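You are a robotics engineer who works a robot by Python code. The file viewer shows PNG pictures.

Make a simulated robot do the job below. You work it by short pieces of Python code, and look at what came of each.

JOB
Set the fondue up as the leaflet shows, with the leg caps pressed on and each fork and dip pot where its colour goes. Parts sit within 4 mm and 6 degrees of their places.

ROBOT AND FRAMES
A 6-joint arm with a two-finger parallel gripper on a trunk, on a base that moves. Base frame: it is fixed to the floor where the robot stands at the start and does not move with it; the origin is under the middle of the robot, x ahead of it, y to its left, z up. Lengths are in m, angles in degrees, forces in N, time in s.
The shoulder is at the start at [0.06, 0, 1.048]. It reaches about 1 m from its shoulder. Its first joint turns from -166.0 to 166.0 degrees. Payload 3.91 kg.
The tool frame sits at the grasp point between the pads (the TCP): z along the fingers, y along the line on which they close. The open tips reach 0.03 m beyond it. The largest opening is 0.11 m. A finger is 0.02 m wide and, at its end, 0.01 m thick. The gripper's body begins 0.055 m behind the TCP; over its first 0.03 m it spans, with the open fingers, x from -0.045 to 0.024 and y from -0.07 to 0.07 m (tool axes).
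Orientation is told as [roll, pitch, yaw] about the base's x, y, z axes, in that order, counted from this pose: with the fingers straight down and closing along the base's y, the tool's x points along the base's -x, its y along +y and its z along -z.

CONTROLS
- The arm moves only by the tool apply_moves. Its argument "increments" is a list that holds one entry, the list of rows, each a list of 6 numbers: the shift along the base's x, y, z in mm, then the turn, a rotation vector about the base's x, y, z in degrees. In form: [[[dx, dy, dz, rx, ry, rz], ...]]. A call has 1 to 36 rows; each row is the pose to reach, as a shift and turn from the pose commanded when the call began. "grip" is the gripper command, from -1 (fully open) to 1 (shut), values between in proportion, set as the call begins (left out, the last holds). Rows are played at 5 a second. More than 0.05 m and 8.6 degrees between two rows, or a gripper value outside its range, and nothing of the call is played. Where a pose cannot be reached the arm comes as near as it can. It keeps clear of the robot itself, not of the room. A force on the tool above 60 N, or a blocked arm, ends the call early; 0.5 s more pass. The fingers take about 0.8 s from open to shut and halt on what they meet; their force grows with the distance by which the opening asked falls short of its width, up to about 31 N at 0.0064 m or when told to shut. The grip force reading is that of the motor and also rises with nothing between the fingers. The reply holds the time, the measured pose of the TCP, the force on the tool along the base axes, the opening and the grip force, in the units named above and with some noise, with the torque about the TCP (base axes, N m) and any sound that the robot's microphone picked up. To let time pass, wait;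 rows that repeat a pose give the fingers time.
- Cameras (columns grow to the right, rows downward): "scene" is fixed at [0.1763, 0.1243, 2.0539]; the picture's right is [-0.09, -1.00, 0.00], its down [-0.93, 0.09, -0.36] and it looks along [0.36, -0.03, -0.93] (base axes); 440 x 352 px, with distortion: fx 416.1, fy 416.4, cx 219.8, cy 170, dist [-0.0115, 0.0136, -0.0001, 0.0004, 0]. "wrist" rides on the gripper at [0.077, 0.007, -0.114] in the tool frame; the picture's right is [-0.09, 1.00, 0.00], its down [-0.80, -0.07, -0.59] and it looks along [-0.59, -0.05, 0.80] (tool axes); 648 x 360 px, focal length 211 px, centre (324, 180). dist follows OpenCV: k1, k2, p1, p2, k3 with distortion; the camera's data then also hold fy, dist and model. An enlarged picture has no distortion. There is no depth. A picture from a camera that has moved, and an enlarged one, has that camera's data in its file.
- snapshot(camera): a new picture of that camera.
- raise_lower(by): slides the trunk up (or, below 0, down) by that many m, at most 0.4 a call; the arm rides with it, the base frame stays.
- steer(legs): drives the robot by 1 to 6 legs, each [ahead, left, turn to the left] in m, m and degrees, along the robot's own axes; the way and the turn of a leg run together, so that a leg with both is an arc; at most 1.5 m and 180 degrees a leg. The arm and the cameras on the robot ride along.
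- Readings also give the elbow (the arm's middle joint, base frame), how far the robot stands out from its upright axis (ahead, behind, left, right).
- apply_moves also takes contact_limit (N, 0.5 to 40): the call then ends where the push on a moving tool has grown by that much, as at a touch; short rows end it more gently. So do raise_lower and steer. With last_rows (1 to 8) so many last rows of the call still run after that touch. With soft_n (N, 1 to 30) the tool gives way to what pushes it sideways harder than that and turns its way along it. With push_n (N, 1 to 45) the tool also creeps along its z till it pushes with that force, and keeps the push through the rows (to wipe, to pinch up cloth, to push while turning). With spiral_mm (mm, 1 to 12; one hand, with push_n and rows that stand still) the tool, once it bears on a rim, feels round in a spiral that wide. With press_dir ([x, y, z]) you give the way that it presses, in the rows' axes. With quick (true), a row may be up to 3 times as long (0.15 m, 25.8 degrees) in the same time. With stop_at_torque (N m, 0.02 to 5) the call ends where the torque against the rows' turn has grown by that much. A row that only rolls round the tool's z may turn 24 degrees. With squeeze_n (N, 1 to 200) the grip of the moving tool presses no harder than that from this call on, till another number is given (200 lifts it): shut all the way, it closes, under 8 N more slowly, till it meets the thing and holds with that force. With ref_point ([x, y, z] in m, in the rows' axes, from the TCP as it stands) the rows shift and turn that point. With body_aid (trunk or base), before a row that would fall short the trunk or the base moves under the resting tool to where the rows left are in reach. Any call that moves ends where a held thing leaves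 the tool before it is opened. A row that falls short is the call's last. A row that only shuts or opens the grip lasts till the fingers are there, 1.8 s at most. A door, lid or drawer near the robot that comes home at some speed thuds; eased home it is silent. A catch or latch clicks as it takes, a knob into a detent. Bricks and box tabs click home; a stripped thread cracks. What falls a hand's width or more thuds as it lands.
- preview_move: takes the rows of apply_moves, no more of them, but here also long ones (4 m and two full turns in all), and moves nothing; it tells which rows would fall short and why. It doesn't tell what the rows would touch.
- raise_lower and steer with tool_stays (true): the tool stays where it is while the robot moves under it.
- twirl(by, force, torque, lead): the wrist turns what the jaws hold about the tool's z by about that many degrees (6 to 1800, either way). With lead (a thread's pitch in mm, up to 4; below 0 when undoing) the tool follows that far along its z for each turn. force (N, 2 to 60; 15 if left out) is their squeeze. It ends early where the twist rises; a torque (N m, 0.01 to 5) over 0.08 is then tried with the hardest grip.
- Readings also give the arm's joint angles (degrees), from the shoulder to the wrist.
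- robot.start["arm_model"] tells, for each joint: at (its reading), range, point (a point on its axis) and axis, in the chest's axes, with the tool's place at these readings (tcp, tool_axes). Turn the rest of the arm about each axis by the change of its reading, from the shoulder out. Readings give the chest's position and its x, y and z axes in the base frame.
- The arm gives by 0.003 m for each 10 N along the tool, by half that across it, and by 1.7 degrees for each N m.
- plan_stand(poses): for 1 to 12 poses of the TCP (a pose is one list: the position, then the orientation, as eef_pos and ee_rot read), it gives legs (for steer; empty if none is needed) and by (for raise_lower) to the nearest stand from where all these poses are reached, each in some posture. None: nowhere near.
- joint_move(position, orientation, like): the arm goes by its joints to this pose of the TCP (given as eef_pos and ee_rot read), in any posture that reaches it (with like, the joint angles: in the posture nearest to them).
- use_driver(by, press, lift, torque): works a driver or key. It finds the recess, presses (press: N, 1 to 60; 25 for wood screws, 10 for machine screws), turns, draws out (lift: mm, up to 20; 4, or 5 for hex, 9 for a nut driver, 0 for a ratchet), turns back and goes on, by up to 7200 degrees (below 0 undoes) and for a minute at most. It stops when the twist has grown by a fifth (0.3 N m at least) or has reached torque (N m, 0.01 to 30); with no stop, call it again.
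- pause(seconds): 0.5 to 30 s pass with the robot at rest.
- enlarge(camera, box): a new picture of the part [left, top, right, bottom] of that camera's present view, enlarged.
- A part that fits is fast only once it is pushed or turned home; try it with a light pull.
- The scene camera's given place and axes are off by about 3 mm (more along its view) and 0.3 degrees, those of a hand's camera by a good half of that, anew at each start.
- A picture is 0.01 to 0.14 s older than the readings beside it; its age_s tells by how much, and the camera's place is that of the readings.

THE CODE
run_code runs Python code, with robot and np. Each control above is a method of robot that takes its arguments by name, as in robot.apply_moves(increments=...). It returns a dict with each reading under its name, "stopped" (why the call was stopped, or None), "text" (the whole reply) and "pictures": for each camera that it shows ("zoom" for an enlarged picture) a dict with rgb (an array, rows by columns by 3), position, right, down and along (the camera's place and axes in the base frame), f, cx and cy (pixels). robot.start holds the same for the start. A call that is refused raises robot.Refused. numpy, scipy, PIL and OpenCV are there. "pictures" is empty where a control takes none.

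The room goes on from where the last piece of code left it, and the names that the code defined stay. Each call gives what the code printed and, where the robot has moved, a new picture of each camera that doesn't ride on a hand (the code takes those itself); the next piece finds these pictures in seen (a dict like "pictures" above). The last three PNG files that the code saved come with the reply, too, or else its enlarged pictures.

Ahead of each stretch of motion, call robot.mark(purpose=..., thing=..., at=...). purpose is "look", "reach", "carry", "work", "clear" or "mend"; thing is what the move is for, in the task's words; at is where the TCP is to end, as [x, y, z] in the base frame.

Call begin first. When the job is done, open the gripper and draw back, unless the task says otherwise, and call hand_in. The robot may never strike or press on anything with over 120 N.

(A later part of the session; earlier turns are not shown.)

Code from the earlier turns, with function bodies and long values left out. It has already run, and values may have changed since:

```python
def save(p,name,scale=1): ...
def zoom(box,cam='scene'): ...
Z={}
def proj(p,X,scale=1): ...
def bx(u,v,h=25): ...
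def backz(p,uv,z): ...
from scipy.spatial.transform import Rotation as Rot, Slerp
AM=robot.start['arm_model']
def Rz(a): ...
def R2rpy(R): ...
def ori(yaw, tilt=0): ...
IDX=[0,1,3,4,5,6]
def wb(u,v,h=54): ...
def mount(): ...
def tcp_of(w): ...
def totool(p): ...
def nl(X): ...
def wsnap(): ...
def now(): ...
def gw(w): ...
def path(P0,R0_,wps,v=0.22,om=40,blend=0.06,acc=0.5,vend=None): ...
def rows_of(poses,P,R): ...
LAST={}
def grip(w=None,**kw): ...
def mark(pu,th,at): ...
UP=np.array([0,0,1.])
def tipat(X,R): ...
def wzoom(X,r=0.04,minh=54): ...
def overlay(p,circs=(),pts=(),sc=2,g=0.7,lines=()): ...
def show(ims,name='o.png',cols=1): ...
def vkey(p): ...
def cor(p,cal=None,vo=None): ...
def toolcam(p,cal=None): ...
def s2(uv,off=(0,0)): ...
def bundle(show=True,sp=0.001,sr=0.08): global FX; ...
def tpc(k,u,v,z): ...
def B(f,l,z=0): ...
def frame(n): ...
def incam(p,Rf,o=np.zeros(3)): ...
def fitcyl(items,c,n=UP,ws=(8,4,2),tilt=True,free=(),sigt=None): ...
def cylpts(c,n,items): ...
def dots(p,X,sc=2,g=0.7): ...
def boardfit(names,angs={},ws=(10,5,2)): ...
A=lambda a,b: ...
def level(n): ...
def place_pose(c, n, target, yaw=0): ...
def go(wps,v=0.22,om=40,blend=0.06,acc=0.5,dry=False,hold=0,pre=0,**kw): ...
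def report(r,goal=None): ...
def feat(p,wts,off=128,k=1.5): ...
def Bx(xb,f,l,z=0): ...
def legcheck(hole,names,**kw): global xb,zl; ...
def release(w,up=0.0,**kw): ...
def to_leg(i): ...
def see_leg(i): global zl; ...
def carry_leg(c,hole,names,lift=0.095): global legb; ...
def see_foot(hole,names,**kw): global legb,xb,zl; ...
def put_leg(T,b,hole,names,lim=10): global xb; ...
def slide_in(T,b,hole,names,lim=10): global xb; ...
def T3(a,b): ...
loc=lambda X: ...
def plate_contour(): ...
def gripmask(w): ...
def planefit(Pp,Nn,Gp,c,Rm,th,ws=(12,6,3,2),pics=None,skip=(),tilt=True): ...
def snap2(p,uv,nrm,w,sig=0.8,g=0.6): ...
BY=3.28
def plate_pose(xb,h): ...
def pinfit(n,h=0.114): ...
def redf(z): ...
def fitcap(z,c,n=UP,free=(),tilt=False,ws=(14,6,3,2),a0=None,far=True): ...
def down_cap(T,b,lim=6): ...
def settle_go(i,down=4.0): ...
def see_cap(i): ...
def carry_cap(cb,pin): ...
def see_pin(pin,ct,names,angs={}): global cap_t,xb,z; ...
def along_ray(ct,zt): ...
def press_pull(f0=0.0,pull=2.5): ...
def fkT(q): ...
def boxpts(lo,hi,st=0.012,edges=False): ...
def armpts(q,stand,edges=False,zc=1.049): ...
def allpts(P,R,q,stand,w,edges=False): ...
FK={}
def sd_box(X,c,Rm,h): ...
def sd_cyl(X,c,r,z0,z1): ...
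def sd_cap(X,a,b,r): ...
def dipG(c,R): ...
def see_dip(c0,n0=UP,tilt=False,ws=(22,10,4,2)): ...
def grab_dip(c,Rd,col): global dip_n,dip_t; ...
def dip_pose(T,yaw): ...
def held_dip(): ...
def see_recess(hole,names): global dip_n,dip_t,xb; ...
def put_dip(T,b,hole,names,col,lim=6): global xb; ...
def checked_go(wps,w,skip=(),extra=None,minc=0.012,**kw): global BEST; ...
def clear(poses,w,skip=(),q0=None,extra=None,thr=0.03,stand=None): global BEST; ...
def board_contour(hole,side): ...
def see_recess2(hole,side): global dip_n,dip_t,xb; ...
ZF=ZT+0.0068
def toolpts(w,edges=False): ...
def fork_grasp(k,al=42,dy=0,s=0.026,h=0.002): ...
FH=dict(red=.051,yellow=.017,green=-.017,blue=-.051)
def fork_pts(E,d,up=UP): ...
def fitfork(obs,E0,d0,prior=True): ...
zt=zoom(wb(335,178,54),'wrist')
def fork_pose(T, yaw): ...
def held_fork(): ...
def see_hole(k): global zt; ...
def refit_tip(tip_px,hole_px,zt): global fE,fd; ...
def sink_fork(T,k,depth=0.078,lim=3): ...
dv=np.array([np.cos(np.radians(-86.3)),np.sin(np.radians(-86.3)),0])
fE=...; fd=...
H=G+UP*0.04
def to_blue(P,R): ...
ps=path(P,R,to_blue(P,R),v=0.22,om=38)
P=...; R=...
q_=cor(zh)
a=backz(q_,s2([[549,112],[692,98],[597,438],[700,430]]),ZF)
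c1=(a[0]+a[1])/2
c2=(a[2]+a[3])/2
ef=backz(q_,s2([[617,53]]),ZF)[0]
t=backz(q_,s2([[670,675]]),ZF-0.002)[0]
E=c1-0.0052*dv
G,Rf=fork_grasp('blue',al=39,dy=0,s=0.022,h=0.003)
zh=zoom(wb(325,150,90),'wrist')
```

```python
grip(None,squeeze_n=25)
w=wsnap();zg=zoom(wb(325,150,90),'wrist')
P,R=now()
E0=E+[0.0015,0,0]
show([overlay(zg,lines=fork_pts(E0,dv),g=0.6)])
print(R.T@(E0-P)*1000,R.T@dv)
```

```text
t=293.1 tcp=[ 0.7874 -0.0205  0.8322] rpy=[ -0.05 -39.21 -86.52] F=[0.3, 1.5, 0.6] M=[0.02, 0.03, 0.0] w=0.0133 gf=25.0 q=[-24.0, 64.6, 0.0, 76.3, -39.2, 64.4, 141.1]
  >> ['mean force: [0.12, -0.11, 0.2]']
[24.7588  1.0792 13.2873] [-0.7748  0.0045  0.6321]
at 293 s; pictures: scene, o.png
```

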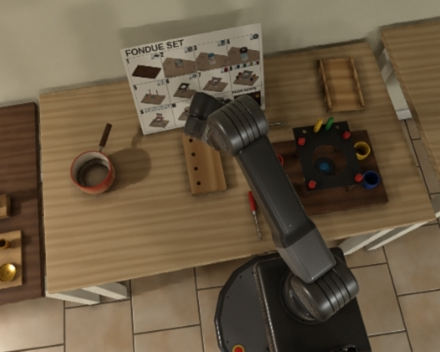

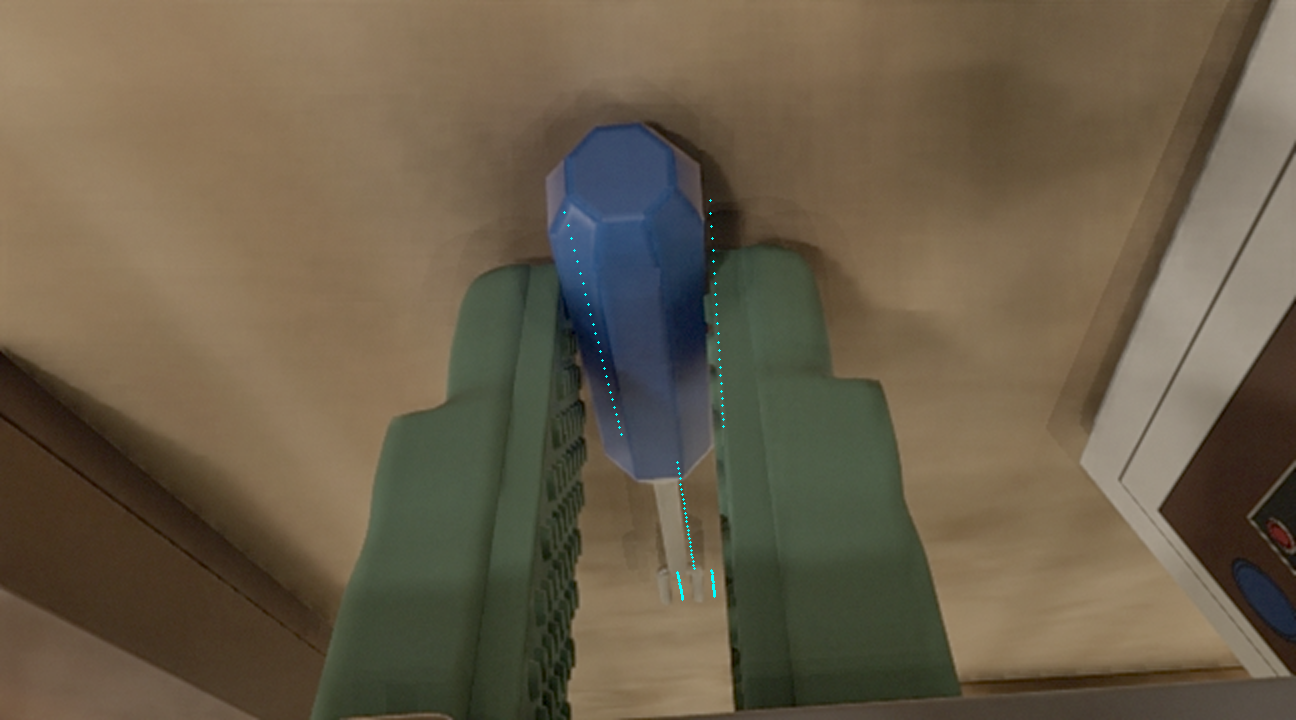

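```python
obs=[(zg,0.0,(620,171),0.7),(zg,0.138,(680,572),0.7),(zg,0.158,(683,600),0.7)]
Ef,df=fitfork(obs,E0+[-0.001,0,0],dv)
fE=R.T@(Ef-P);fd=R.T@df
Th=B(.102,FH['blue'],.116)
Ph,Rh=fork_pose(Th,BY-90);print(Ph,R2rpy(Rh))
wps=[(P+[-0.012,0,0.08],None,0.05),(Ph+[0.05,0.025,0.04],ori(-87,-34),0.05),(Ph+UP*0.033,Rh,0.02),(Ph,Rh)]
ps=path(P,R,wps,v=0.2,om=34)
qs=clear(ps,0.0134,q0=LAST['r']['joint angles'],skip=('fork_blue',),extra=held_fork(),thr=0.035)
for p_,r_ in ps: print(p_.round(3),(p_+r_@(fE+.158*fd)).round(3))
Pe,Re=fork_pose(B(.102,FH['blue'],.104-0.093),BY-90)
clear([(Pe,Re)],0.022,q0=qs[-1],skip=('fork_blue',));
```

```text
fork in tool: end [25.6  0.1 13.1] dir [-0.778 -0.007  0.628] tip [-97.3  -1.  112.4] res [ 0.1 -0.  -0.3  0.4  0.4 -0.3]
[ 0.7076 -0.3141  1.0886] [  0.6222  51.0623 -86.2465]
n 19 ik err 0 q end [ 36.3  42.8   0.   61.8  42.  105.3  55.7] min [-24.3  34.9   0.   57.6 -38.9  60.4  55.7] max [ 36.3  63.7   0.   83.6  42.2 107.4 140.9] step 9.0
    {'held/plate': (12, 18), 'tip/table': (12, 0), 'held/table': (15, 0), 'held/fork_green': (27, 18), 'finger/table': (28, 0), 'held/caps': (29, 18), 'camera/rack': (31, 0), 'body/leaflet': (32, 0)}
[ 0.786 -0.021  0.841] [ 0.794 -0.167  0.816]
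[ 0.782 -0.021  0.868] [ 0.79  -0.167  0.843]
[ 0.777 -0.026  0.901] [ 0.785 -0.172  0.872]
[ 0.774 -0.041  0.927] [ 0.782 -0.184  0.887]
[ 0.773 -0.064  0.947] [ 0.78  -0.202  0.892]
[ 0.771 -0.088  0.967] [ 0.778 -0.219  0.896]
[ 0.769 -0.112  0.986] [ 0.775 -0.234  0.901]
[ 0.768 -0.135  1.005] [ 0.773 -0.247  0.907]
[ 0.766 -0.159  1.024] [ 0.771 -0.259  0.914]
[ 0.765 -0.183  1.043] [ 0.769 -0.27   0.923]
[ 0.763 -0.207  1.062] [ 0.766 -0.28   0.933]
[ 0.762 -0.231  1.082] [ 0.764 -0.288  0.945]
[ 0.76  -0.254  1.101] [ 0.761 -0.296  0.958]
[ 0.756 -0.276  1.117] [ 0.756 -0.302  0.97 ]
[ 0.745 -0.293  1.125] [ 0.745 -0.301  0.976]
[ 0.728 -0.304  1.124] [ 0.727 -0.296  0.976]
[ 0.711 -0.312  1.119] [ 0.71  -0.289  0.972]
[ 0.708 -0.314  1.098] [ 0.706 -0.288  0.951]
[ 0.708 -0.314  1.089] [ 0.706 -0.288  0.942]
n 1 ik err 0 q end [36.2 50.9  0.  66.3 40.5 95.7 47.3]
    {'tip/caps': (11, 0), 'finger/caps': (21, 0), 'tip/fork_green': (26, 0), 'tip/plate': (27, 0)}
at 293 s; pictures: none, as the robot has not moved
```

```python
mark('carry','blue fork',Ph)
checked_go(wps,0.0134,skip=('fork_blue',),extra=held_fork(),minc=0.008,v=0.2,om=34)
T,tip=see_hole('blue')
```

```text
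n 19 ik err 0 q end [ 36.3  42.8   0.   61.8  42.  105.3  55.7] min [-24.3  34.9   0.   57.6 -38.9  60.4  55.7] max [ 36.3  63.7   0.   83.6  42.2 107.4 140.9] step 9.0
    {'held/plate': (12, 18), 'tip/table': (12, 0), 'held/table': (15, 0), 'held/fork_green': (27, 18), 'finger/table': (28, 0), 'held/caps': (29, 18)}
t=298.1 tcp=[ 0.7091 -0.3152  1.0857] rpy=[  0.23  51.08 -87.05] F=[-0.1, 0.2, 0.6] M=[-0.01, -0.02, -0.01] w=0.0133 gf=24.9 q=[35.9, 42.7, 0.0, 61.8, 42.3, 104.8, 56.4] err=[ 1.4 -1.1 -2.9] [ 0.    0.25 -0.49]
tip-nominal [ 1.0291 -1.1227  9.0907] lean [-0.249   0.0035]
at 298 s; pictures: scene, o.png
```

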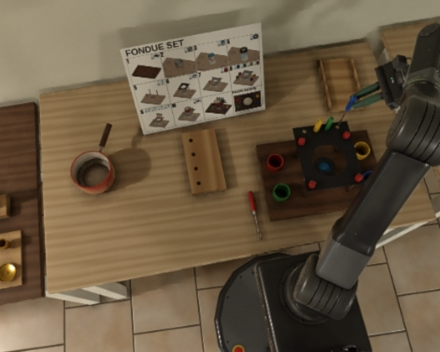

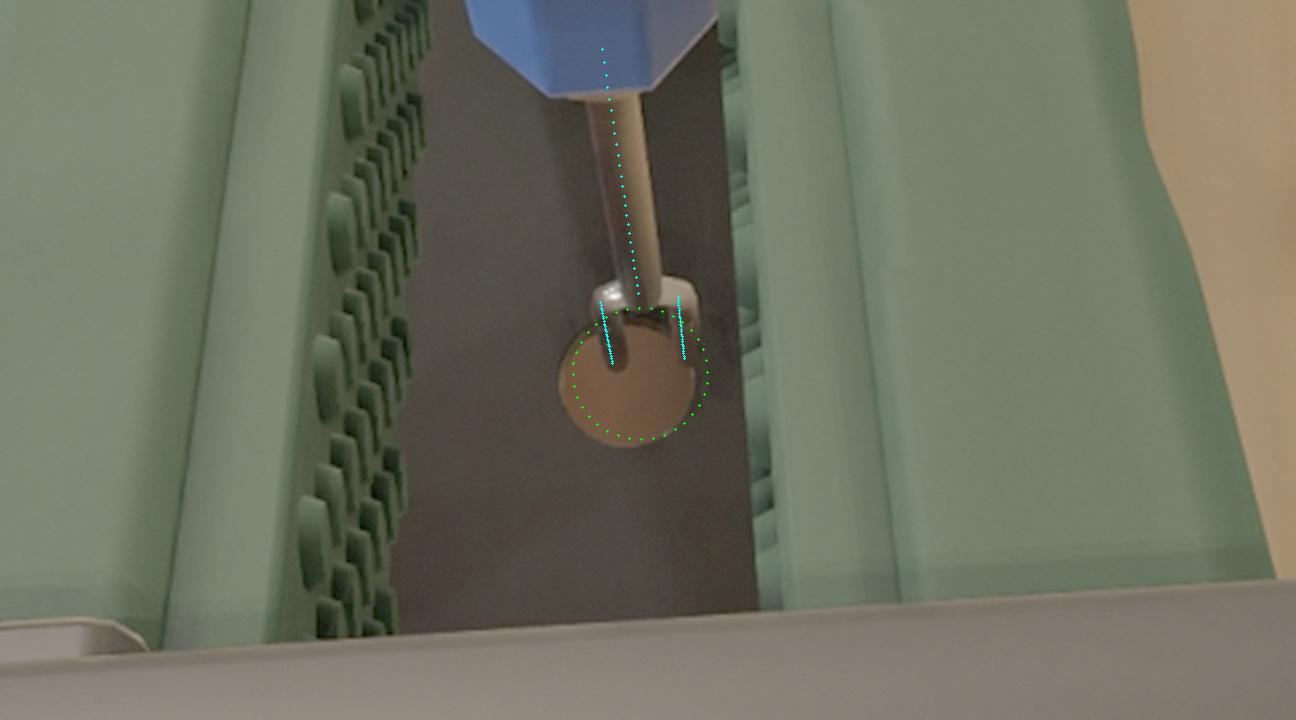

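```python
T,tip=refit_tip((654,360),(626,380),zt)
sink_fork(T,'blue',0.0955,lim=4)
```

```text
tip-hole [ 2.74   -0.502   9.0907] lean [-0.0253  0.0174] fd [-0.7778 -0.0029  0.6285]
t=302.8 tcp=[ 0.7063 -0.3148  0.9828] rpy=[  0.19  51.08 -86.99] F=[0.2, -0.4, 0.9] M=[0.02, 0.01, 0.02] w=0.0133 gf=25.2 q=[35.9, 50.5, 0.0, 66.7, 40.8, 95.3, 47.9] err=[-0.  -0.1  1.7] [0.02 0.05 0.08]
tip-hole [ -0.1725  -0.0038 -93.8032]
at 303 s; pictures: scene, o.png
```

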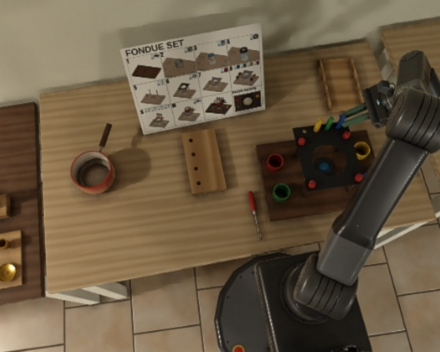

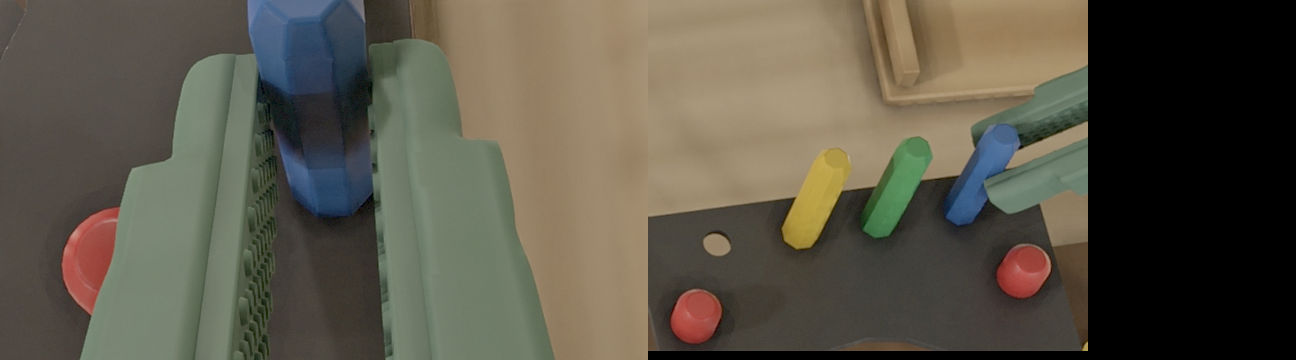

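```python
FK['blue']=(B(.102,-.051,.104+0.065),B(.102,-.051,0.011))
E,Tp=FK['red'];dv=(Tp-E)/np.linalg.norm(Tp-E)
zr=zoom(bx(255,215,37))
show([overlay(zr,lines=fork_pts(E,dv),g=0.6)])
print([AM['range'][i] for i in IDX])
for al in (44,42,38,34):
    G,Rf=fork_grasp('red',al=al,dy=0,s=0.022,h=0.003);H=G+UP*0.04
    print(al,G);clear([(H+UP*0.06,Rf),(H,Rf),(G,Rf)],0.025,q0=[-10,30,0,100,0,90,-165],thr=0.04)
    e_=Rf.T@(E-G);d_=Rf.T@dv
    sv=(fE,fd);fE,fd=e_,d_
    Pe,Re=fork_pose(B(.102,FH['red'],.104-0.093),BY+90);fE,fd=sv
    clear([(Pe+UP*0.105,Re),(Pe,Re)],0.022,q0=[-15,50,0,80,-45,70,-40],skip=('fork_red',))
```

```text
[[-164.0, 164.0], [-84.0, 118.0], [2.0, 152.0], [-164.0, 164.0], [-115.0, 115.0], [-172.0, 172.0]]
44 [ 0.5601 -0.015   0.831 ]
n 3 ik err 0 q end [ -18.2   58.     0.    90.4   13.5   74.5 -169.9] min [ -18.2   45.6    0.    90.4   13.    74.5 -169.9] max [ -18.2   58.     0.    91.2   13.5   85.7 -167.3] step 7.3
    {'tip/table': (3, 2), 'tip/fork_red': (6, 2), 'finger/fork_red': (9, 2), 'body/dip_red': (15, 2), 'finger/board': (16, 2), 'finger/table': (17, 2), 'tip/board': (22, 2), 'camera/board': (27, 2), 'body/board': (28, 2), 'camera/table': (33, 2), 'body/rack': (35, 2), 'finger/dip_green': (37, 2)}
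n 2 ik err 0 q end [-14.9  39.7   0.  101.8 -49.1  65.5 -40.9] min [-15.3  29.6   0.   96.  -49.1  65.5 -52.9] max [-14.9  39.7   0.  101.8 -44.9  76.6 -40.9] step 12.0
    {'tip/caps': (12, 1), 'finger/caps': (25, 1), 'tip/fork_yellow': (25, 1), 'tip/plate': (29, 1)}
42 [ 0.5591 -0.015   0.8315]
n 3 ik err 0 q end [ -18.4   57.     0.    91.6   13.3   72.2 -169.8] min [ -18.4   44.6    0.    91.6   12.8   72.2 -169.8] max [ -18.4   57.     0.    92.4   13.3   83.7 -167.1] step 7.3
    {'tip/table': (3, 2), 'tip/fork_red': (6, 2), 'finger/fork_red': (10, 2), 'finger/board': (16, 2), 'body/dip_red': (17, 2), 'finger/table': (18, 2), 'tip/board': (22, 2), 'camera/board': (28, 2), 'body/board': (30, 2), 'finger/dip_green': (36, 2), 'body/rack': (37, 2), 'camera/table': (38, 2)}
n 2 ik err 0 q end [-15.4  40.5   0.  101.9 -50.5  66.6 -39.3] min [-15.8  30.3   0.   96.4 -50.5  66.6 -51.5] max [-15.4  40.5   0.  101.9 -46.4  77.3 -39.3] step 12.2
    {'tip/caps': (12, 1), 'finger/caps': (24, 1), 'tip/fork_yellow': (25, 1), 'tip/plate': (28, 1)}
38 [ 0.557  -0.0152  0.8323]
n 3 ik err 0 q end [ -19.    55.1    0.    94.2   13.    67.6 -169.4] min [ -19.    42.4    0.    94.2   12.2   67.6 -169.4] max [ -19.    55.1    0.    94.8   13.    79.7 -166.6] step 7.6
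    {'tip/table': (3, 2), 'tip/fork_red': (6, 2), 'finger/fork_red': (10, 2), 'finger/board': (16, 2), 'finger/table': (19, 2), 'body/dip_red': (20, 2), 'tip/board': (22, 2), 'camera/board': (34, 2), 'body/board': (35, 2), 'finger/dip_green': (36, 2)}
n 2 ik err 0 q end [-16.3  42.2   0.  102.1 -53.2  69.1 -36.4] min [-16.7  31.6   0.   97.2 -53.2  69.1 -48.8] max [-16.3  42.2   0.  102.1 -49.5  79.  -36.4] step 12.4
    {'tip/caps': (11, 1), 'finger/caps': (22, 1), 'tip/fork_yellow': (25, 1), 'tip/plate': (27, 1)}
34 [ 0.5549 -0.0154  0.833 ]
n 3 ik err 0 q end [ -19.6   53.2    0.    96.8   12.6   62.9 -168.9] min [ -19.6   40.3    0.    96.8   11.6   62.9 -168.9] max [ -19.6   53.2    0.    97.3   12.6   75.5 -166. ] step 7.9
    {'tip/table': (3, 2), 'tip/fork_red': (6, 2), 'finger/fork_red': (11, 2), 'finger/board': (16, 2), 'finger/table': (20, 2), 'tip/board': (22, 2), 'body/dip_red': (25, 2), 'finger/dip_green': (36, 2), 'body/board': (39, 2)}
n 2 ik err 0 q end [-17.1  43.9   0.  102.2 -55.6  71.6 -33.7] min [-17.4  33.1   0.   97.9 -55.6  71.6 -46.2] max [-17.1  43.9   0.  102.2 -52.3  80.7 -33.7] step 12.5
    {'tip/caps': (11, 1), 'finger/caps': (20, 1), 'tip/fork_yellow': (25, 1), 'tip/plate': (26, 1)}
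at 303 s; pictures: o.png
```

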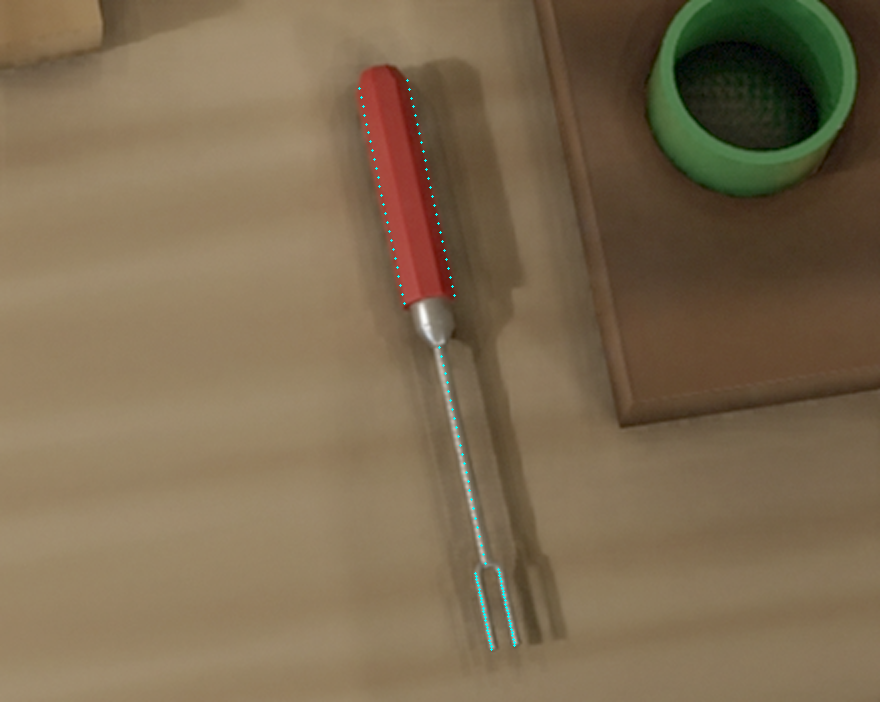

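```python
def swingroll(Ra,Rb,sign):
    za,zb=Ra[:,2],Rb[:,2];ax=np.cross(za,zb);an=np.arctan2(np.linalg.norm(ax),za@zb);sw=ax/np.linalg.norm(ax)*an
    M=(Rot.from_rotvec(sw).as_matrix()@Ra).T@Rb;ro=np.degrees(np.arctan2(M[1,0],M[0,0]))
    if sign and ro*sign<0: ro+=360*sign
    print('swing',np.degrees(an),'roll',ro)
    return lambda t,u=None: Rot.from_rotvec((t if u is None else u)*sw).as_matrix()@Ra@Rz(t*ro)
G,Rf=fork_grasp('red',al=40,dy=-2,s=0.022,h=0.003);H=G+UP*0.04
def to_red(P,R):
    f=swingroll(R,Rf,-1)
    return [(P+UP*0.055-R[:,2]*0.014,None,0.025),(np.array([0.655,-0.25,1.07]),f(0.33),0.06),(np.array([0.59,-0.11,1.04]),f(0.66),0.06),(H+UP*0.045+[-0.003,0.004,0],f(0.97),0.04),(H,Rf)]
P,R=now()
ps=path(P,R,to_red(P,R),v=0.24,om=42.5,acc=0.7)
qs=clear(ps,0.023,q0=LAST['r']['joint angles'],skip=('tip/fork_blue','finger/fork_blue'),thr=0.05)
print(qs[::3])
rows=np.array(rows_of(ps,P,R));print(len(rows),max(np.degrees(np.linalg.norm(Rot.from_matrix(ps[i+1][1]@ps[i][1].T).as_rotvec())) for i in range(len(ps)-1)))
print(robot.preview_move(increments=[rows_of((ps[1::2]+[ps[-1],(G,Rf)]),P,R)])['text'])
```

```text
swing 61.101369697721 roll -249.89090936023638
n 34 ik err 0 q end [ -18.1   50.8    0.    93.6   13.7   74.2 -167.7] min [ -18.1   30.     0.    63.4   13.7   74.2 -167.7] max [ 37.   50.8   0.   94.2  40.7 104.5  50.9] step 7.8
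    {'tip/caps': (21, 0), 'tip/fork_green': (28, 0), 'tip/board': (28, 33), 'tip/fork_red': (31, 33), 'finger/caps': (34, 0), 'finger/board': (36, 33), 'tip/plate': (39, 0), 'finger/dip_green': (40, 33), 'tip/table': (43, 33), 'tip/dip_green': (43, 33), 'finger/fork_green': (43, 0), 'finger/fork_red': (46, 33), 'body/dip_red': (49, 33)}
[[  36.5   49.9    0.    66.    40.5   96.8   48.5]
 [  35.6   45.5    0.    64.1   38.9  103.7   38.8]
 [  32.3   43.     0.    66.8   34.6  104.4   15.6]
 [  28.6   39.4    0.    70.7   29.9  102.6   -7.1]
 [  24.4   35.7    0.    75.4   26.2   99.6  -29.2]
 [  18.6   34.1    0.    80.    24.1   98.5  -50.4]
 [  11.6   32.2    0.    84.8   21.6   95.8  -70.5]
 [   3.9   30.     0.    89.5   19.2   91.4  -89.5]
 [  -2.3   33.2    0.    91.9   18.4   88.4 -110.4]
 [  -8.5   38.1    0.    93.1   17.3   85.1 -131.4]
 [ -15.3   42.8    0.    94.    15.6   80.5 -151.6]
 [ -18.1   50.8    0.    93.6   13.7   74.2 -167.7]]
34 8.30497574682028
would fall short: row 13, 14, 15, 16, 17, 18, 19 (row 13: joint 6 at its end (1 is at the shoulder); short by 0.008 m and 74.0 degrees; another posture of the arm reaches the last pose; with body_aid the robot looks for a place from which the rows are in reach)
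at 303 s; pictures: scene
```

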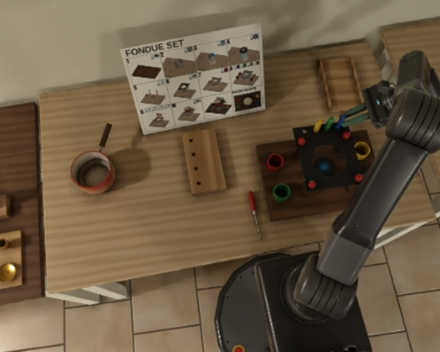

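```python
print(np.array(rows_of(ps,P,R))[21:28].round(0))
def rows_of(poses,P,R):
    out=[];prev=np.zeros(3)
    for p,r in poses:
        v=np.degrees(Rot.from_matrix(r@R.T).as_rotvec());n=np.linalg.norm(v)
        if n>90:
            v2=v*(n-360)/n
            if np.linalg.norm(v2-prev)<np.linalg.norm(v-prev): v=v2
        prev=v;out.append([float(x) for x in np.r_[(p-P)*1000,v]])
    return out
rows=np.array(rows_of(ps,P,R));print(rows[21:28].round(0),np.linalg.norm(np.diff(rows[:,3:],axis=0),axis=1).round(1))
print(robot.preview_move(increments=[rows_of(ps+[(G,Rf)],P,R)])['text'])
```

```text
[[-112.  196.   58.   39.  -89.  128.]
 [-117.  208.   51.   45.  -93.  133.]
 [-121.  219.   39.   52.  -98.  137.]
 [-125.  230.   26.  -58.   99. -135.]
 [-129.  240.   13.  -62.   95. -127.]
 [-132.  250.    1.  -64.   91. -118.]
 [-136.  260.  -12.  -67.   87. -110.]]
[[-112.  196.   58.   39.  -89.  128.]
 [-117.  208.   51.   45.  -93.  133.]
 [-121.  219.   39.   52.  -98.  137.]
 [-125.  230.   26.   60. -102.  139.]
 [-129.  240.   13.   69. -106.  142.]
 [-132.  250.    1.   78. -111.  144.]
 [-136.  260.  -12.   88. -115.  145.]] [ 0.3  5.9  8.3  8.3  8.3  8.3  8.3  8.3  8.3  8.3  8.2  8.2  8.3  8.4  8.4  8.4  8.4  8.5  8.5  8.5  8.5  8.7  9.3  9.7  9.9 10.2 10.4 10.8 11.2
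 11.7 12.4 11.3  4.1]
every row is in reach
at 303 s; pictures: scene
```

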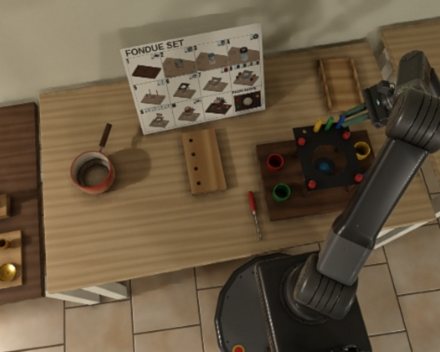

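```python
mark('clear','blue fork',P+UP*0.055)
release(0.023)
P,R=now()
mark('reach','red fork',G)
wps=to_red(P,R)
try:
    ok=checked_go(wps,0.023,skip=('tip/fork_blue','finger/fork_blue'),v=0.24,om=42.5,acc=0.7)
except robot.Refused as e:
    print('refused',e)
    ok=checked_go(wps,0.023,skip=('tip/fork_blue','finger/fork_blue'),v=0.24,om=42.5,acc=0.7,quick=True)
w=wsnap()
zh=zoom(wb(*proj(cor(w),E+0.05*dv)[0],90),'wrist')
show([overlay(zh,lines=fork_pts(E,dv),g=0.6)]);save(w,'w.png',2)
```

```text
t=303.5 tcp=[ 0.7055 -0.3148  0.9835] rpy=[  0.29  51.16 -86.87] F=[-0.8, -0.2, 0.0] M=[-0.02, 0.01, -0.03] w=0.0233 gf=0.1 q=[35.9, 50.4, 0.0, 66.9, 40.8, 95.3, 47.8]
  >> ['mean force: [-0.25, 0.07, 0.31]']
swing 61.159589583051854 roll -249.78102470768306
n 34 ik err 0 q end [ -18.1   50.8    0.    93.6   13.7   74.2 -167.7] min [ -18.1   30.     0.    63.3   13.7   74.2 -167.7] max [ 37.   50.8   0.   94.2  40.7 104.5  50.3] step 7.9
    {'tip/caps': (19, 0), 'tip/fork_green': (27, 0), 'tip/board': (28, 33)}
t=311.5 tcp=[ 0.5596 -0.0139  0.8709] rpy=[  -0.32  -40.41 -176.97] F=[0.3, -0.4, -0.5] M=[-0.03, -0.03, -0.02] w=0.0233 gf=0.1 q=[-18.3, 50.8, 0.0, 93.0, 13.7, 75.0, -167.7] err=[ 1.5  1.6 -1. ] [0.22 0.42 0.3 ]
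at 311 s; pictures: scene, o.png, w.png
```

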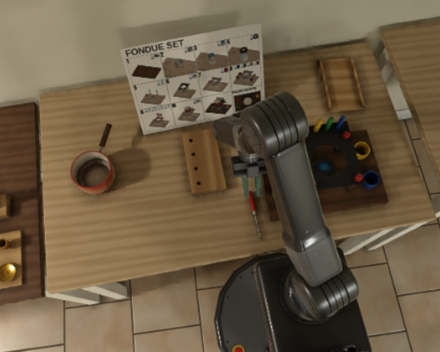

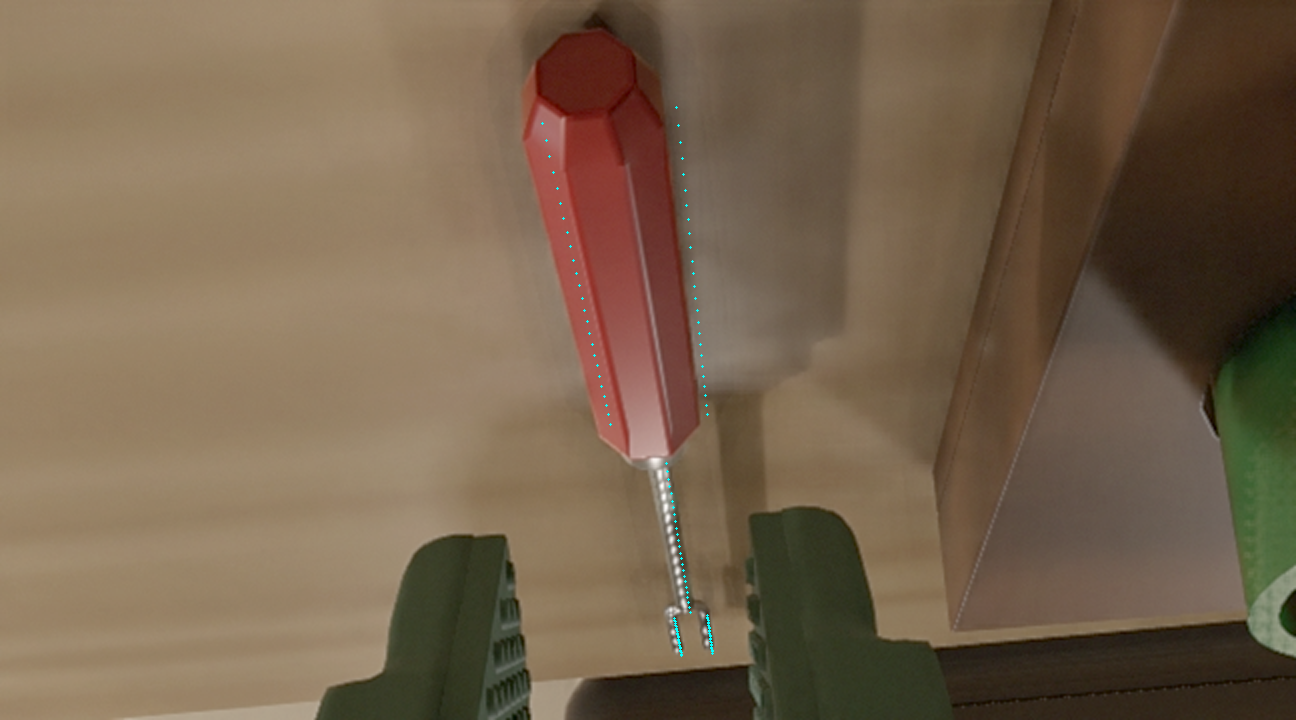

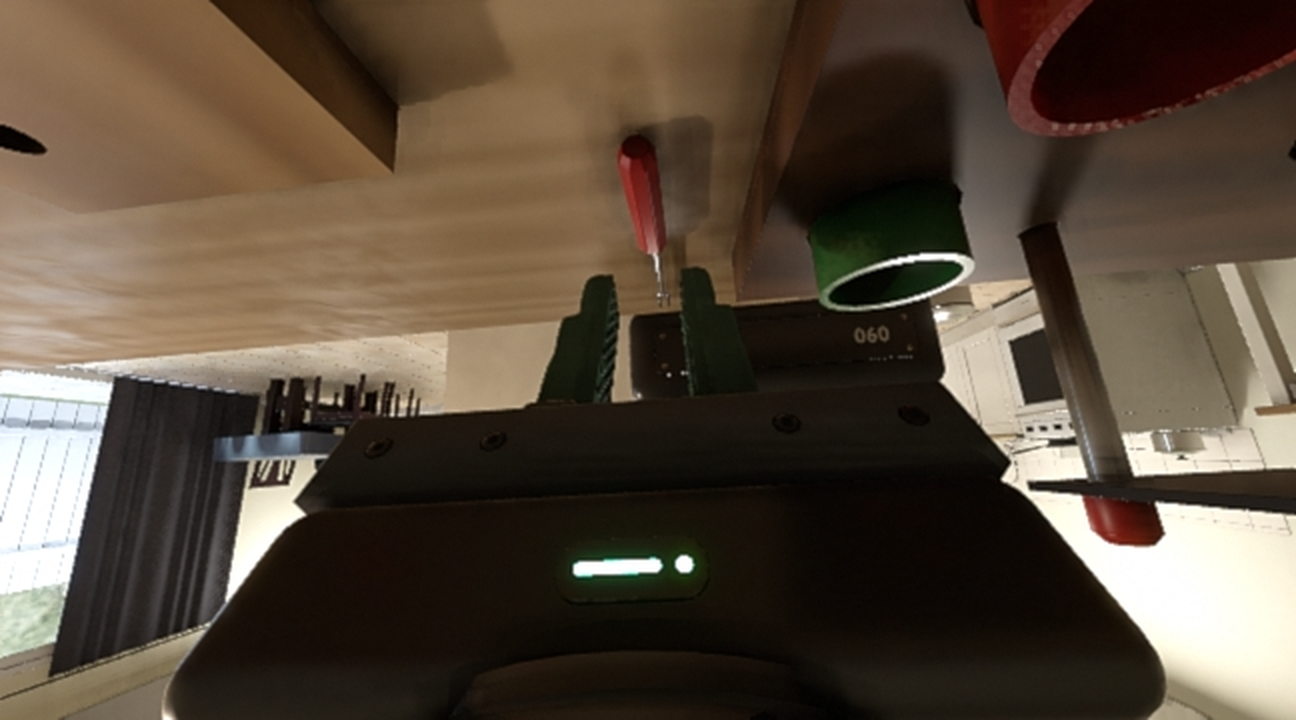

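```python
q_=cor(zh)
a=backz(q_,s2([[524,133],[664,119],[599,435],[700,423]]),ZF);c1=(a[0]+a[1])/2;c2=(a[2]+a[3])/2
ef=backz(q_,s2([[586,72]]),ZF)[0];t=backz(q_,s2([[694,655]]),ZF-0.002)[0]
print(c1,c2,ef,t,np.linalg.norm(a[0]-a[1]),np.degrees(np.arctan2(*(t-c1)[1::-1])))
dv=(t-c1)*[1,1,0];dv/=np.linalg.norm(dv)
E=c1-0.0052*dv;FK['red']=(E,E+0.158*dv);print(E)
G,Rf=fork_grasp('red',al=40,dy=-2,s=0.022,h=0.003)
mark('reach','red fork',G)
checked_go([(G,Rf)],0.023,skip=('fork_red','tip/table'),v=0.05,contact_limit=4)
w=wsnap();zh=zoom(wb(325,150,90),'wrist')
show([overlay(zh,lines=fork_pts(E,dv),g=0.6)])
```

```text
[ 0.562  -0.0132  0.8063] [ 0.501  -0.0182  0.8063] [ 0.5694 -0.0128  0.8063] [ 0.4051 -0.0265  0.8043] 0.013835121165065457 -175.14279679856998
[ 0.5672 -0.0127  0.8063]
n 5 ik err 0 q end [ -18.4   55.9    0.    93.    14.1   69.7 -168.9] min [ -18.4   51.9    0.    93.    13.9   69.7 -168.9] max [ -18.2   55.9    0.    93.1   14.1   73.9 -168.2] step 1.2
    {'finger/table': (18, 4), 'finger/board': (18, 4), 'body/dip_red': (20, 4), 'tip/board': (24, 4), 'camera/board': (28, 4)}
t=313.5 tcp=[ 0.5565 -0.0148  0.8342] rpy=[  -0.12  -39.94 -177.13] F=[0.6, 0.1, -0.5] M=[0.01, 0.01, -0.02] w=0.0233 gf=0.1 q=[-18.4, 55.5, 0.0, 93.1, 13.9, 69.9, -168.7] err=[-0.4 -0.8  2.3] [ 0.09 -0.06 -0.06]
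at 314 s; pictures: scene, o.png
```

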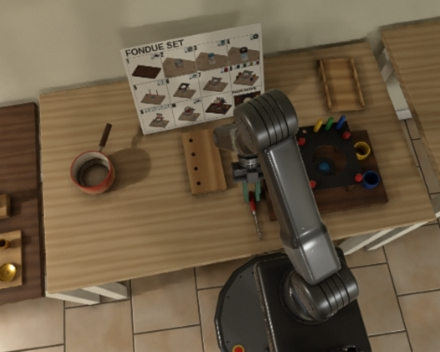

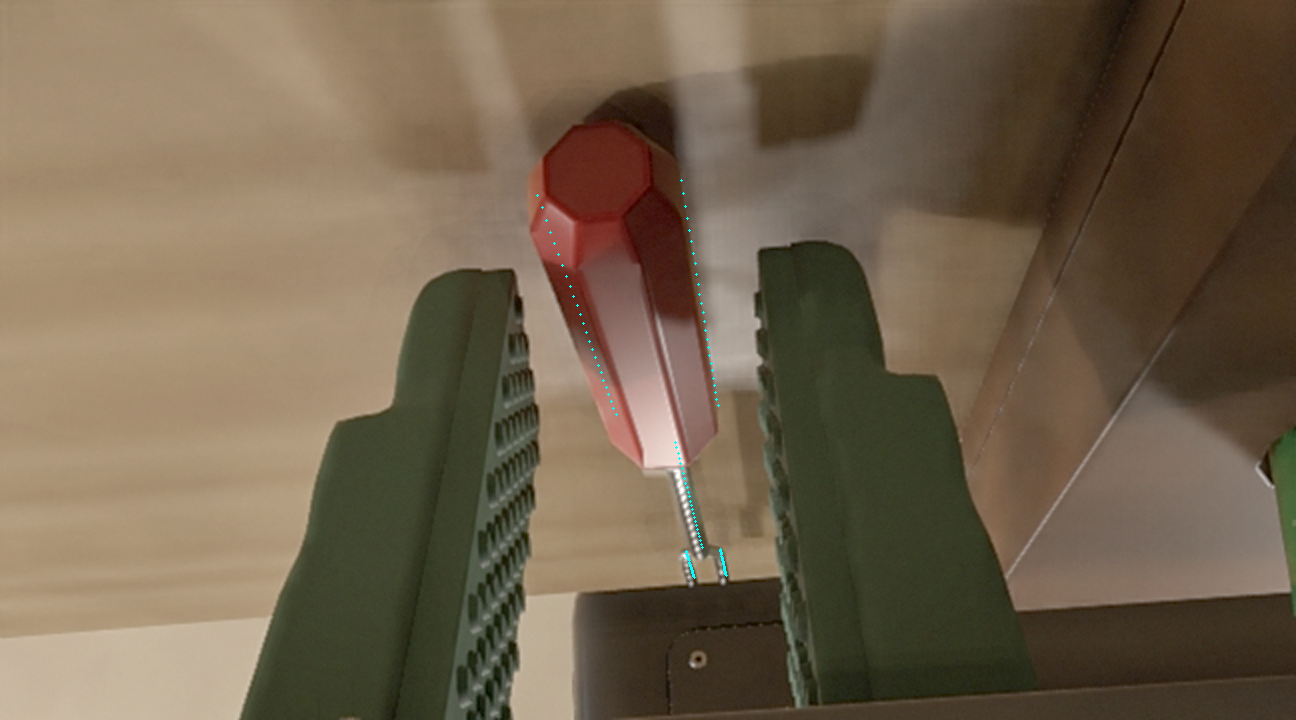

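```python
report(robot.apply_moves(increments=[[[0,0.5,-1.5,0,0,0],[0,0.5,-1.5,0,0,0]]],grip=1,squeeze_n=25))
w=wsnap();zg=zoom(wb(325,150,90),'wrist')
P,R=now()
dv2=R@np.array([-np.cos(np.radians(40)),0,np.sin(np.radians(40))]);dv2[2]=0;dv2/=np.linalg.norm(dv2)
E0=E.copy()
show([overlay(zg,lines=fork_pts(E0,dv2),g=0.6)])
print(R.T@(E0-P)*1000,R.T@dv2)
```

```text
t=314.7 tcp=[ 0.5557 -0.0147  0.8317] rpy=[   0.23  -39.64 -177.28] F=[-0.3, -0.4, 1.0] M=[0.0, -0.03, 0.0] w=0.0136 gf=25.4 q=[-18.6, 55.5, 0.0, 93.3, 13.8, 69.4, -168.4]
[25.1087 -1.5172 12.1817] [-0.7701  0.      0.6379]
at 315 s; pictures: scene, o.png
```

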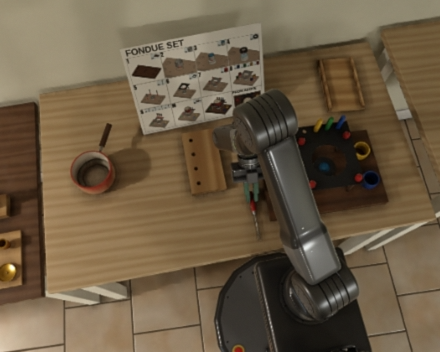

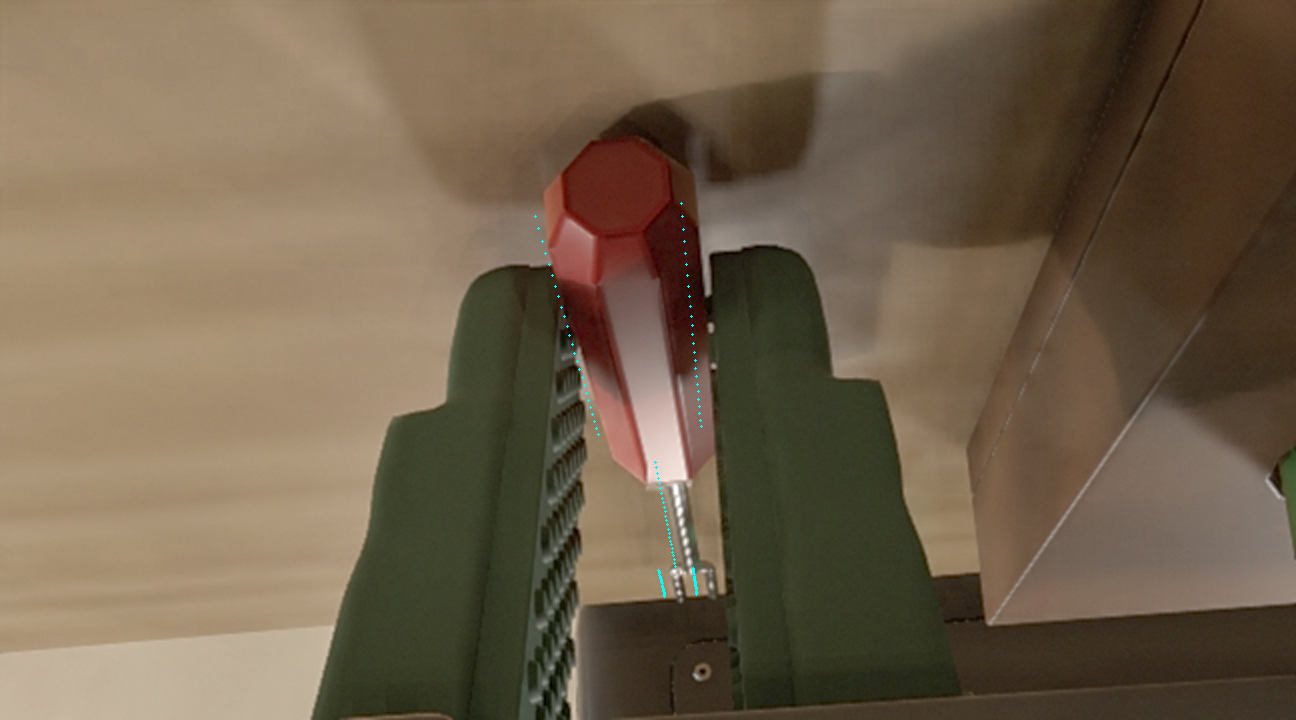

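```python
obs=[(zg,0.0,(617,187),0.7),(zg,0.138,(692,567),0.7),(zg,0.158,(697,598),0.7)]
Ef,df=fitfork(obs,E0+[0,-0.001,0],dv2)
fE=R.T@(Ef-P);fd=R.T@df
Th=B(.102,FH['red'],.116)
Ph,Rh=fork_pose(Th,BY+90);print(Ph,R2rpy(Rh))
f=swingroll(R,Rh,0)
wps=[(P+[0.0,0.008,0.07],None,0.045),(np.array([0.62,-0.04,1.04]),f(0.5),0.06),(Ph+UP*0.036+[-0.003,0.012,0],Rh,0.02),(Ph,Rh)]
ps=path(P,R,wps,v=0.2,om=38)
qs=clear(ps,0.0134,q0=LAST['r']['joint angles'],skip=('fork_red',),extra=held_fork(),thr=0.045)
for p_,r_ in ps: print(p_.round(3),(p_+r_@(fE+.158*fd)).round(3))
Pe,Re=fork_pose(B(.102,FH['red'],.104-0.093),BY+90)
clear([(Pe,Re)],0.022,q0=qs[-1],skip=('fork_red',));
```

```text
fork in tool: end [23.9 -0.4 13.8] dir [-0.772  0.012  0.636] tip [-98.    1.5 114.3] res [ 0.  -0.1 -0.   1.9  0.  -1.8]
[ 0.6986 -0.1603  1.0906] [-1.0917 50.5054 92.4527]
swing 61.11769065734609 roll 109.17786769740256
n 22 ik err 0 q end [-16.4  30.9   0.   97.2 -48.6  78.  -49.1] min [ -24.7   27.9    0.    90.3  -48.6   70.1 -168.4] max [-16.4  54.6   0.   97.2  13.9  88.1 -49.1] step 7.8
    {'tip/table': (12, 0), 'held/plate': (12, 21), 'held/table': (15, 0), 'held/caps': (22, 18), 'finger/board': (24, 0), 'body/dip_red': (25, 0), 'held/fork_yellow': (27, 21), 'finger/table': (27, 0), 'tip/board': (30, 0), 'camera/board': (35, 0), 'body/board': (42, 0), 'finger/dip_green': (44, 0)}
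[ 0.556 -0.014  0.841] [ 0.408 -0.023  0.815]
[ 0.556 -0.011  0.868] [ 0.408 -0.02   0.842]
[ 0.558 -0.009  0.898] [ 0.411 -0.016  0.87 ]
[ 0.564 -0.011  0.92 ] [ 0.418 -0.013  0.885]
[ 0.572 -0.015  0.936] [ 0.427 -0.012  0.893]
[ 0.579 -0.019  0.952] [ 0.438 -0.012  0.9  ]
[ 0.587 -0.023  0.968] [ 0.449 -0.013  0.907]
[ 0.594 -0.027  0.985] [ 0.461 -0.015  0.915]
[ 0.602 -0.031  1.001] [ 0.474 -0.018  0.922]
[ 0.609 -0.034  1.017] [ 0.487 -0.022  0.93 ]
[ 0.617 -0.04   1.032] [ 0.502 -0.029  0.936]
[ 0.625 -0.049  1.045] [ 0.519 -0.038  0.939]
[ 0.634 -0.06   1.056] [ 0.539 -0.05   0.94 ]
[ 0.643 -0.073  1.066] [ 0.56  -0.065  0.94 ]
[ 0.652 -0.085  1.076] [ 0.583 -0.081  0.943]
[ 0.661 -0.098  1.086] [ 0.606 -0.098  0.946]
[ 0.669 -0.111  1.097] [ 0.629 -0.116  0.952]
[ 0.678 -0.123  1.107] [ 0.652 -0.135  0.959]
[ 0.687 -0.136  1.117] [ 0.675 -0.154  0.968]
[ 0.695 -0.149  1.12 ] [ 0.695 -0.174  0.972]
[ 0.698 -0.157  1.099] [ 0.7   -0.183  0.951]
[ 0.699 -0.16   1.091] [ 0.7   -0.186  0.942]
n 1 ik err 0 q end [-16.   41.3   0.  102.4 -52.6  67.8 -36.7]
    {'tip/caps': (12, 0), 'finger/caps': (23, 0), 'tip/fork_yellow': (25, 0), 'tip/plate': (28, 0)}
at 315 s; pictures: none, as the robot has not moved
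```

```python
wps=[(P+[0.002,0.008,0.07],None,0.045),(np.array([0.625,-0.04,1.06]),f(0.5),0.06),(Ph+UP*0.04+[-0.002,0.012,0],Rh,0.02),(Ph+UP*0.001,Rh)]
mark('carry','red fork',Ph)
checked_go(wps,0.0134,skip=('fork_red',),extra=held_fork(),minc=0.008,v=0.2,om=38)
T,tip=see_hole('red')
```

```text
n 22 ik err 0 q end [-16.4  30.8   0.   97.1 -48.6  78.1 -49.3] min [ -24.5   27.6    0.    88.4  -48.6   70.2 -168.3] max [-16.4  54.6   0.   97.1  13.9  90.9 -49.3] step 7.8
    {'tip/table': (12, 0), 'held/plate': (13, 21), 'held/table': (15, 0), 'finger/board': (24, 0), 'body/dip_red': (25, 0), 'held/fork_yellow': (27, 21), 'finger/table': (27, 0), 'held/caps': (28, 20), 'tip/board': (30, 0)}
t=319.5 tcp=[ 0.6978 -0.1599  1.09  ] rpy=[-1.08 50.59 92.63] F=[1.0, 0.0, 0.6] M=[0.01, 0.01, 0.0] w=0.0136 gf=24.7 q=[-16.6, 31.0, 0.0, 96.8, -48.8, 78.3, -49.4] err=[-0.8  0.3 -1.6] [-0.08  0.    0.17]
tip-nominal [-0.6848  0.144  11.4634] lean [-0.004  -0.0798]
at 320 s; pictures: scene, o.png
```

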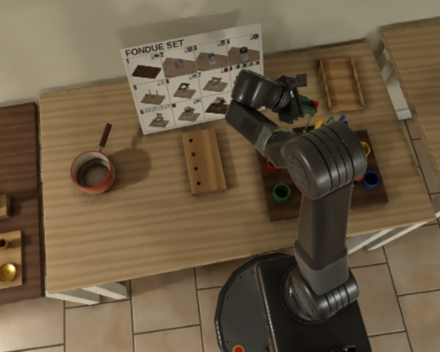

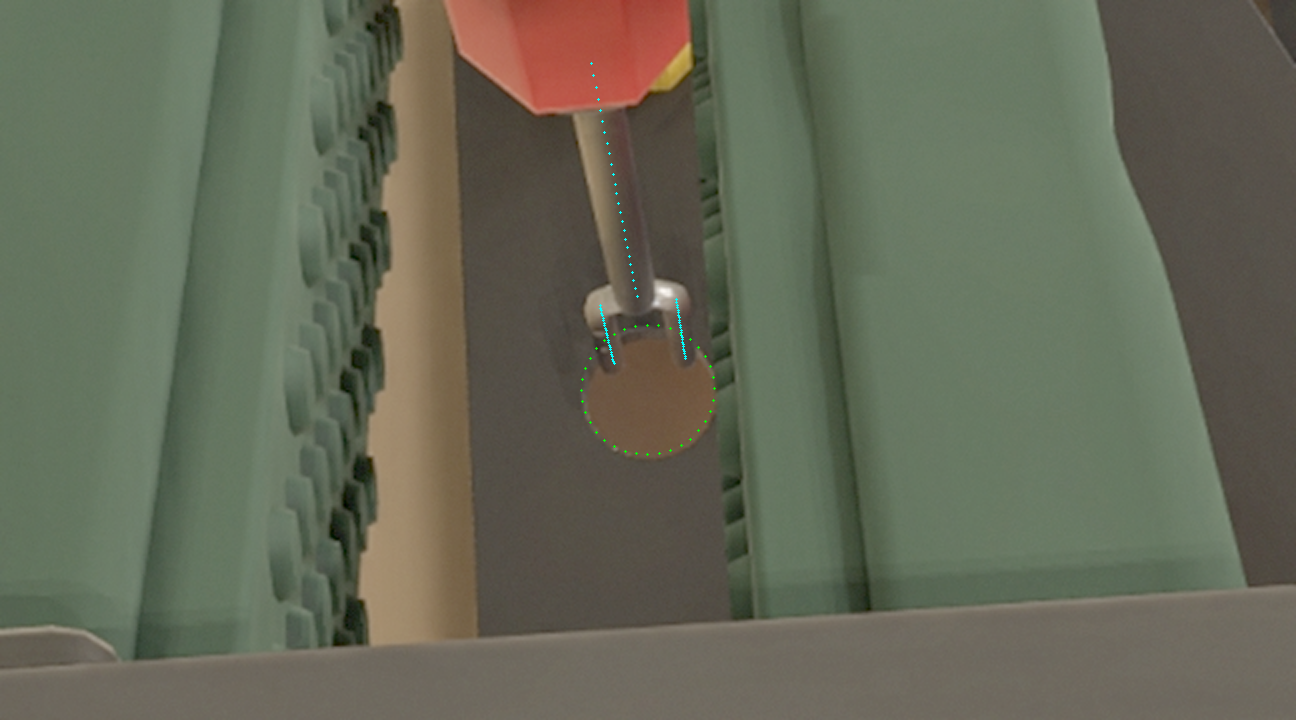

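```python
T,tip=refit_tip((648,361),(649,394),zt)
sink_fork(T,'red',0.0955,lim=4)
zp=zoom(bx(98,160,48));save(zp,'pot.png',2);Z['pot2']=zp
```

```text
tip-hole [-0.428  -0.2514 11.4634] lean [ 0.0389 -0.061 ] fd [-0.7719  0.0114  0.6357]
t=324.5 tcp=[ 0.6999 -0.1601  0.9856] rpy=[-0.9  50.32 92.74] F=[-0.8, -0.1, 1.4] M=[-0.09, 0.03, -0.03] w=0.0136 gf=24.8 q=[-16.1, 41.5, 0.0, 101.6, -52.3, 68.3, -37.4] err=[ 1.6 -0.3  2.5] [ 0.2   0.09 -0.03]
tip-hole [  1.3298   0.2232 -93.0561]
at 324 s; pictures: scene, o.png, pot.png
```

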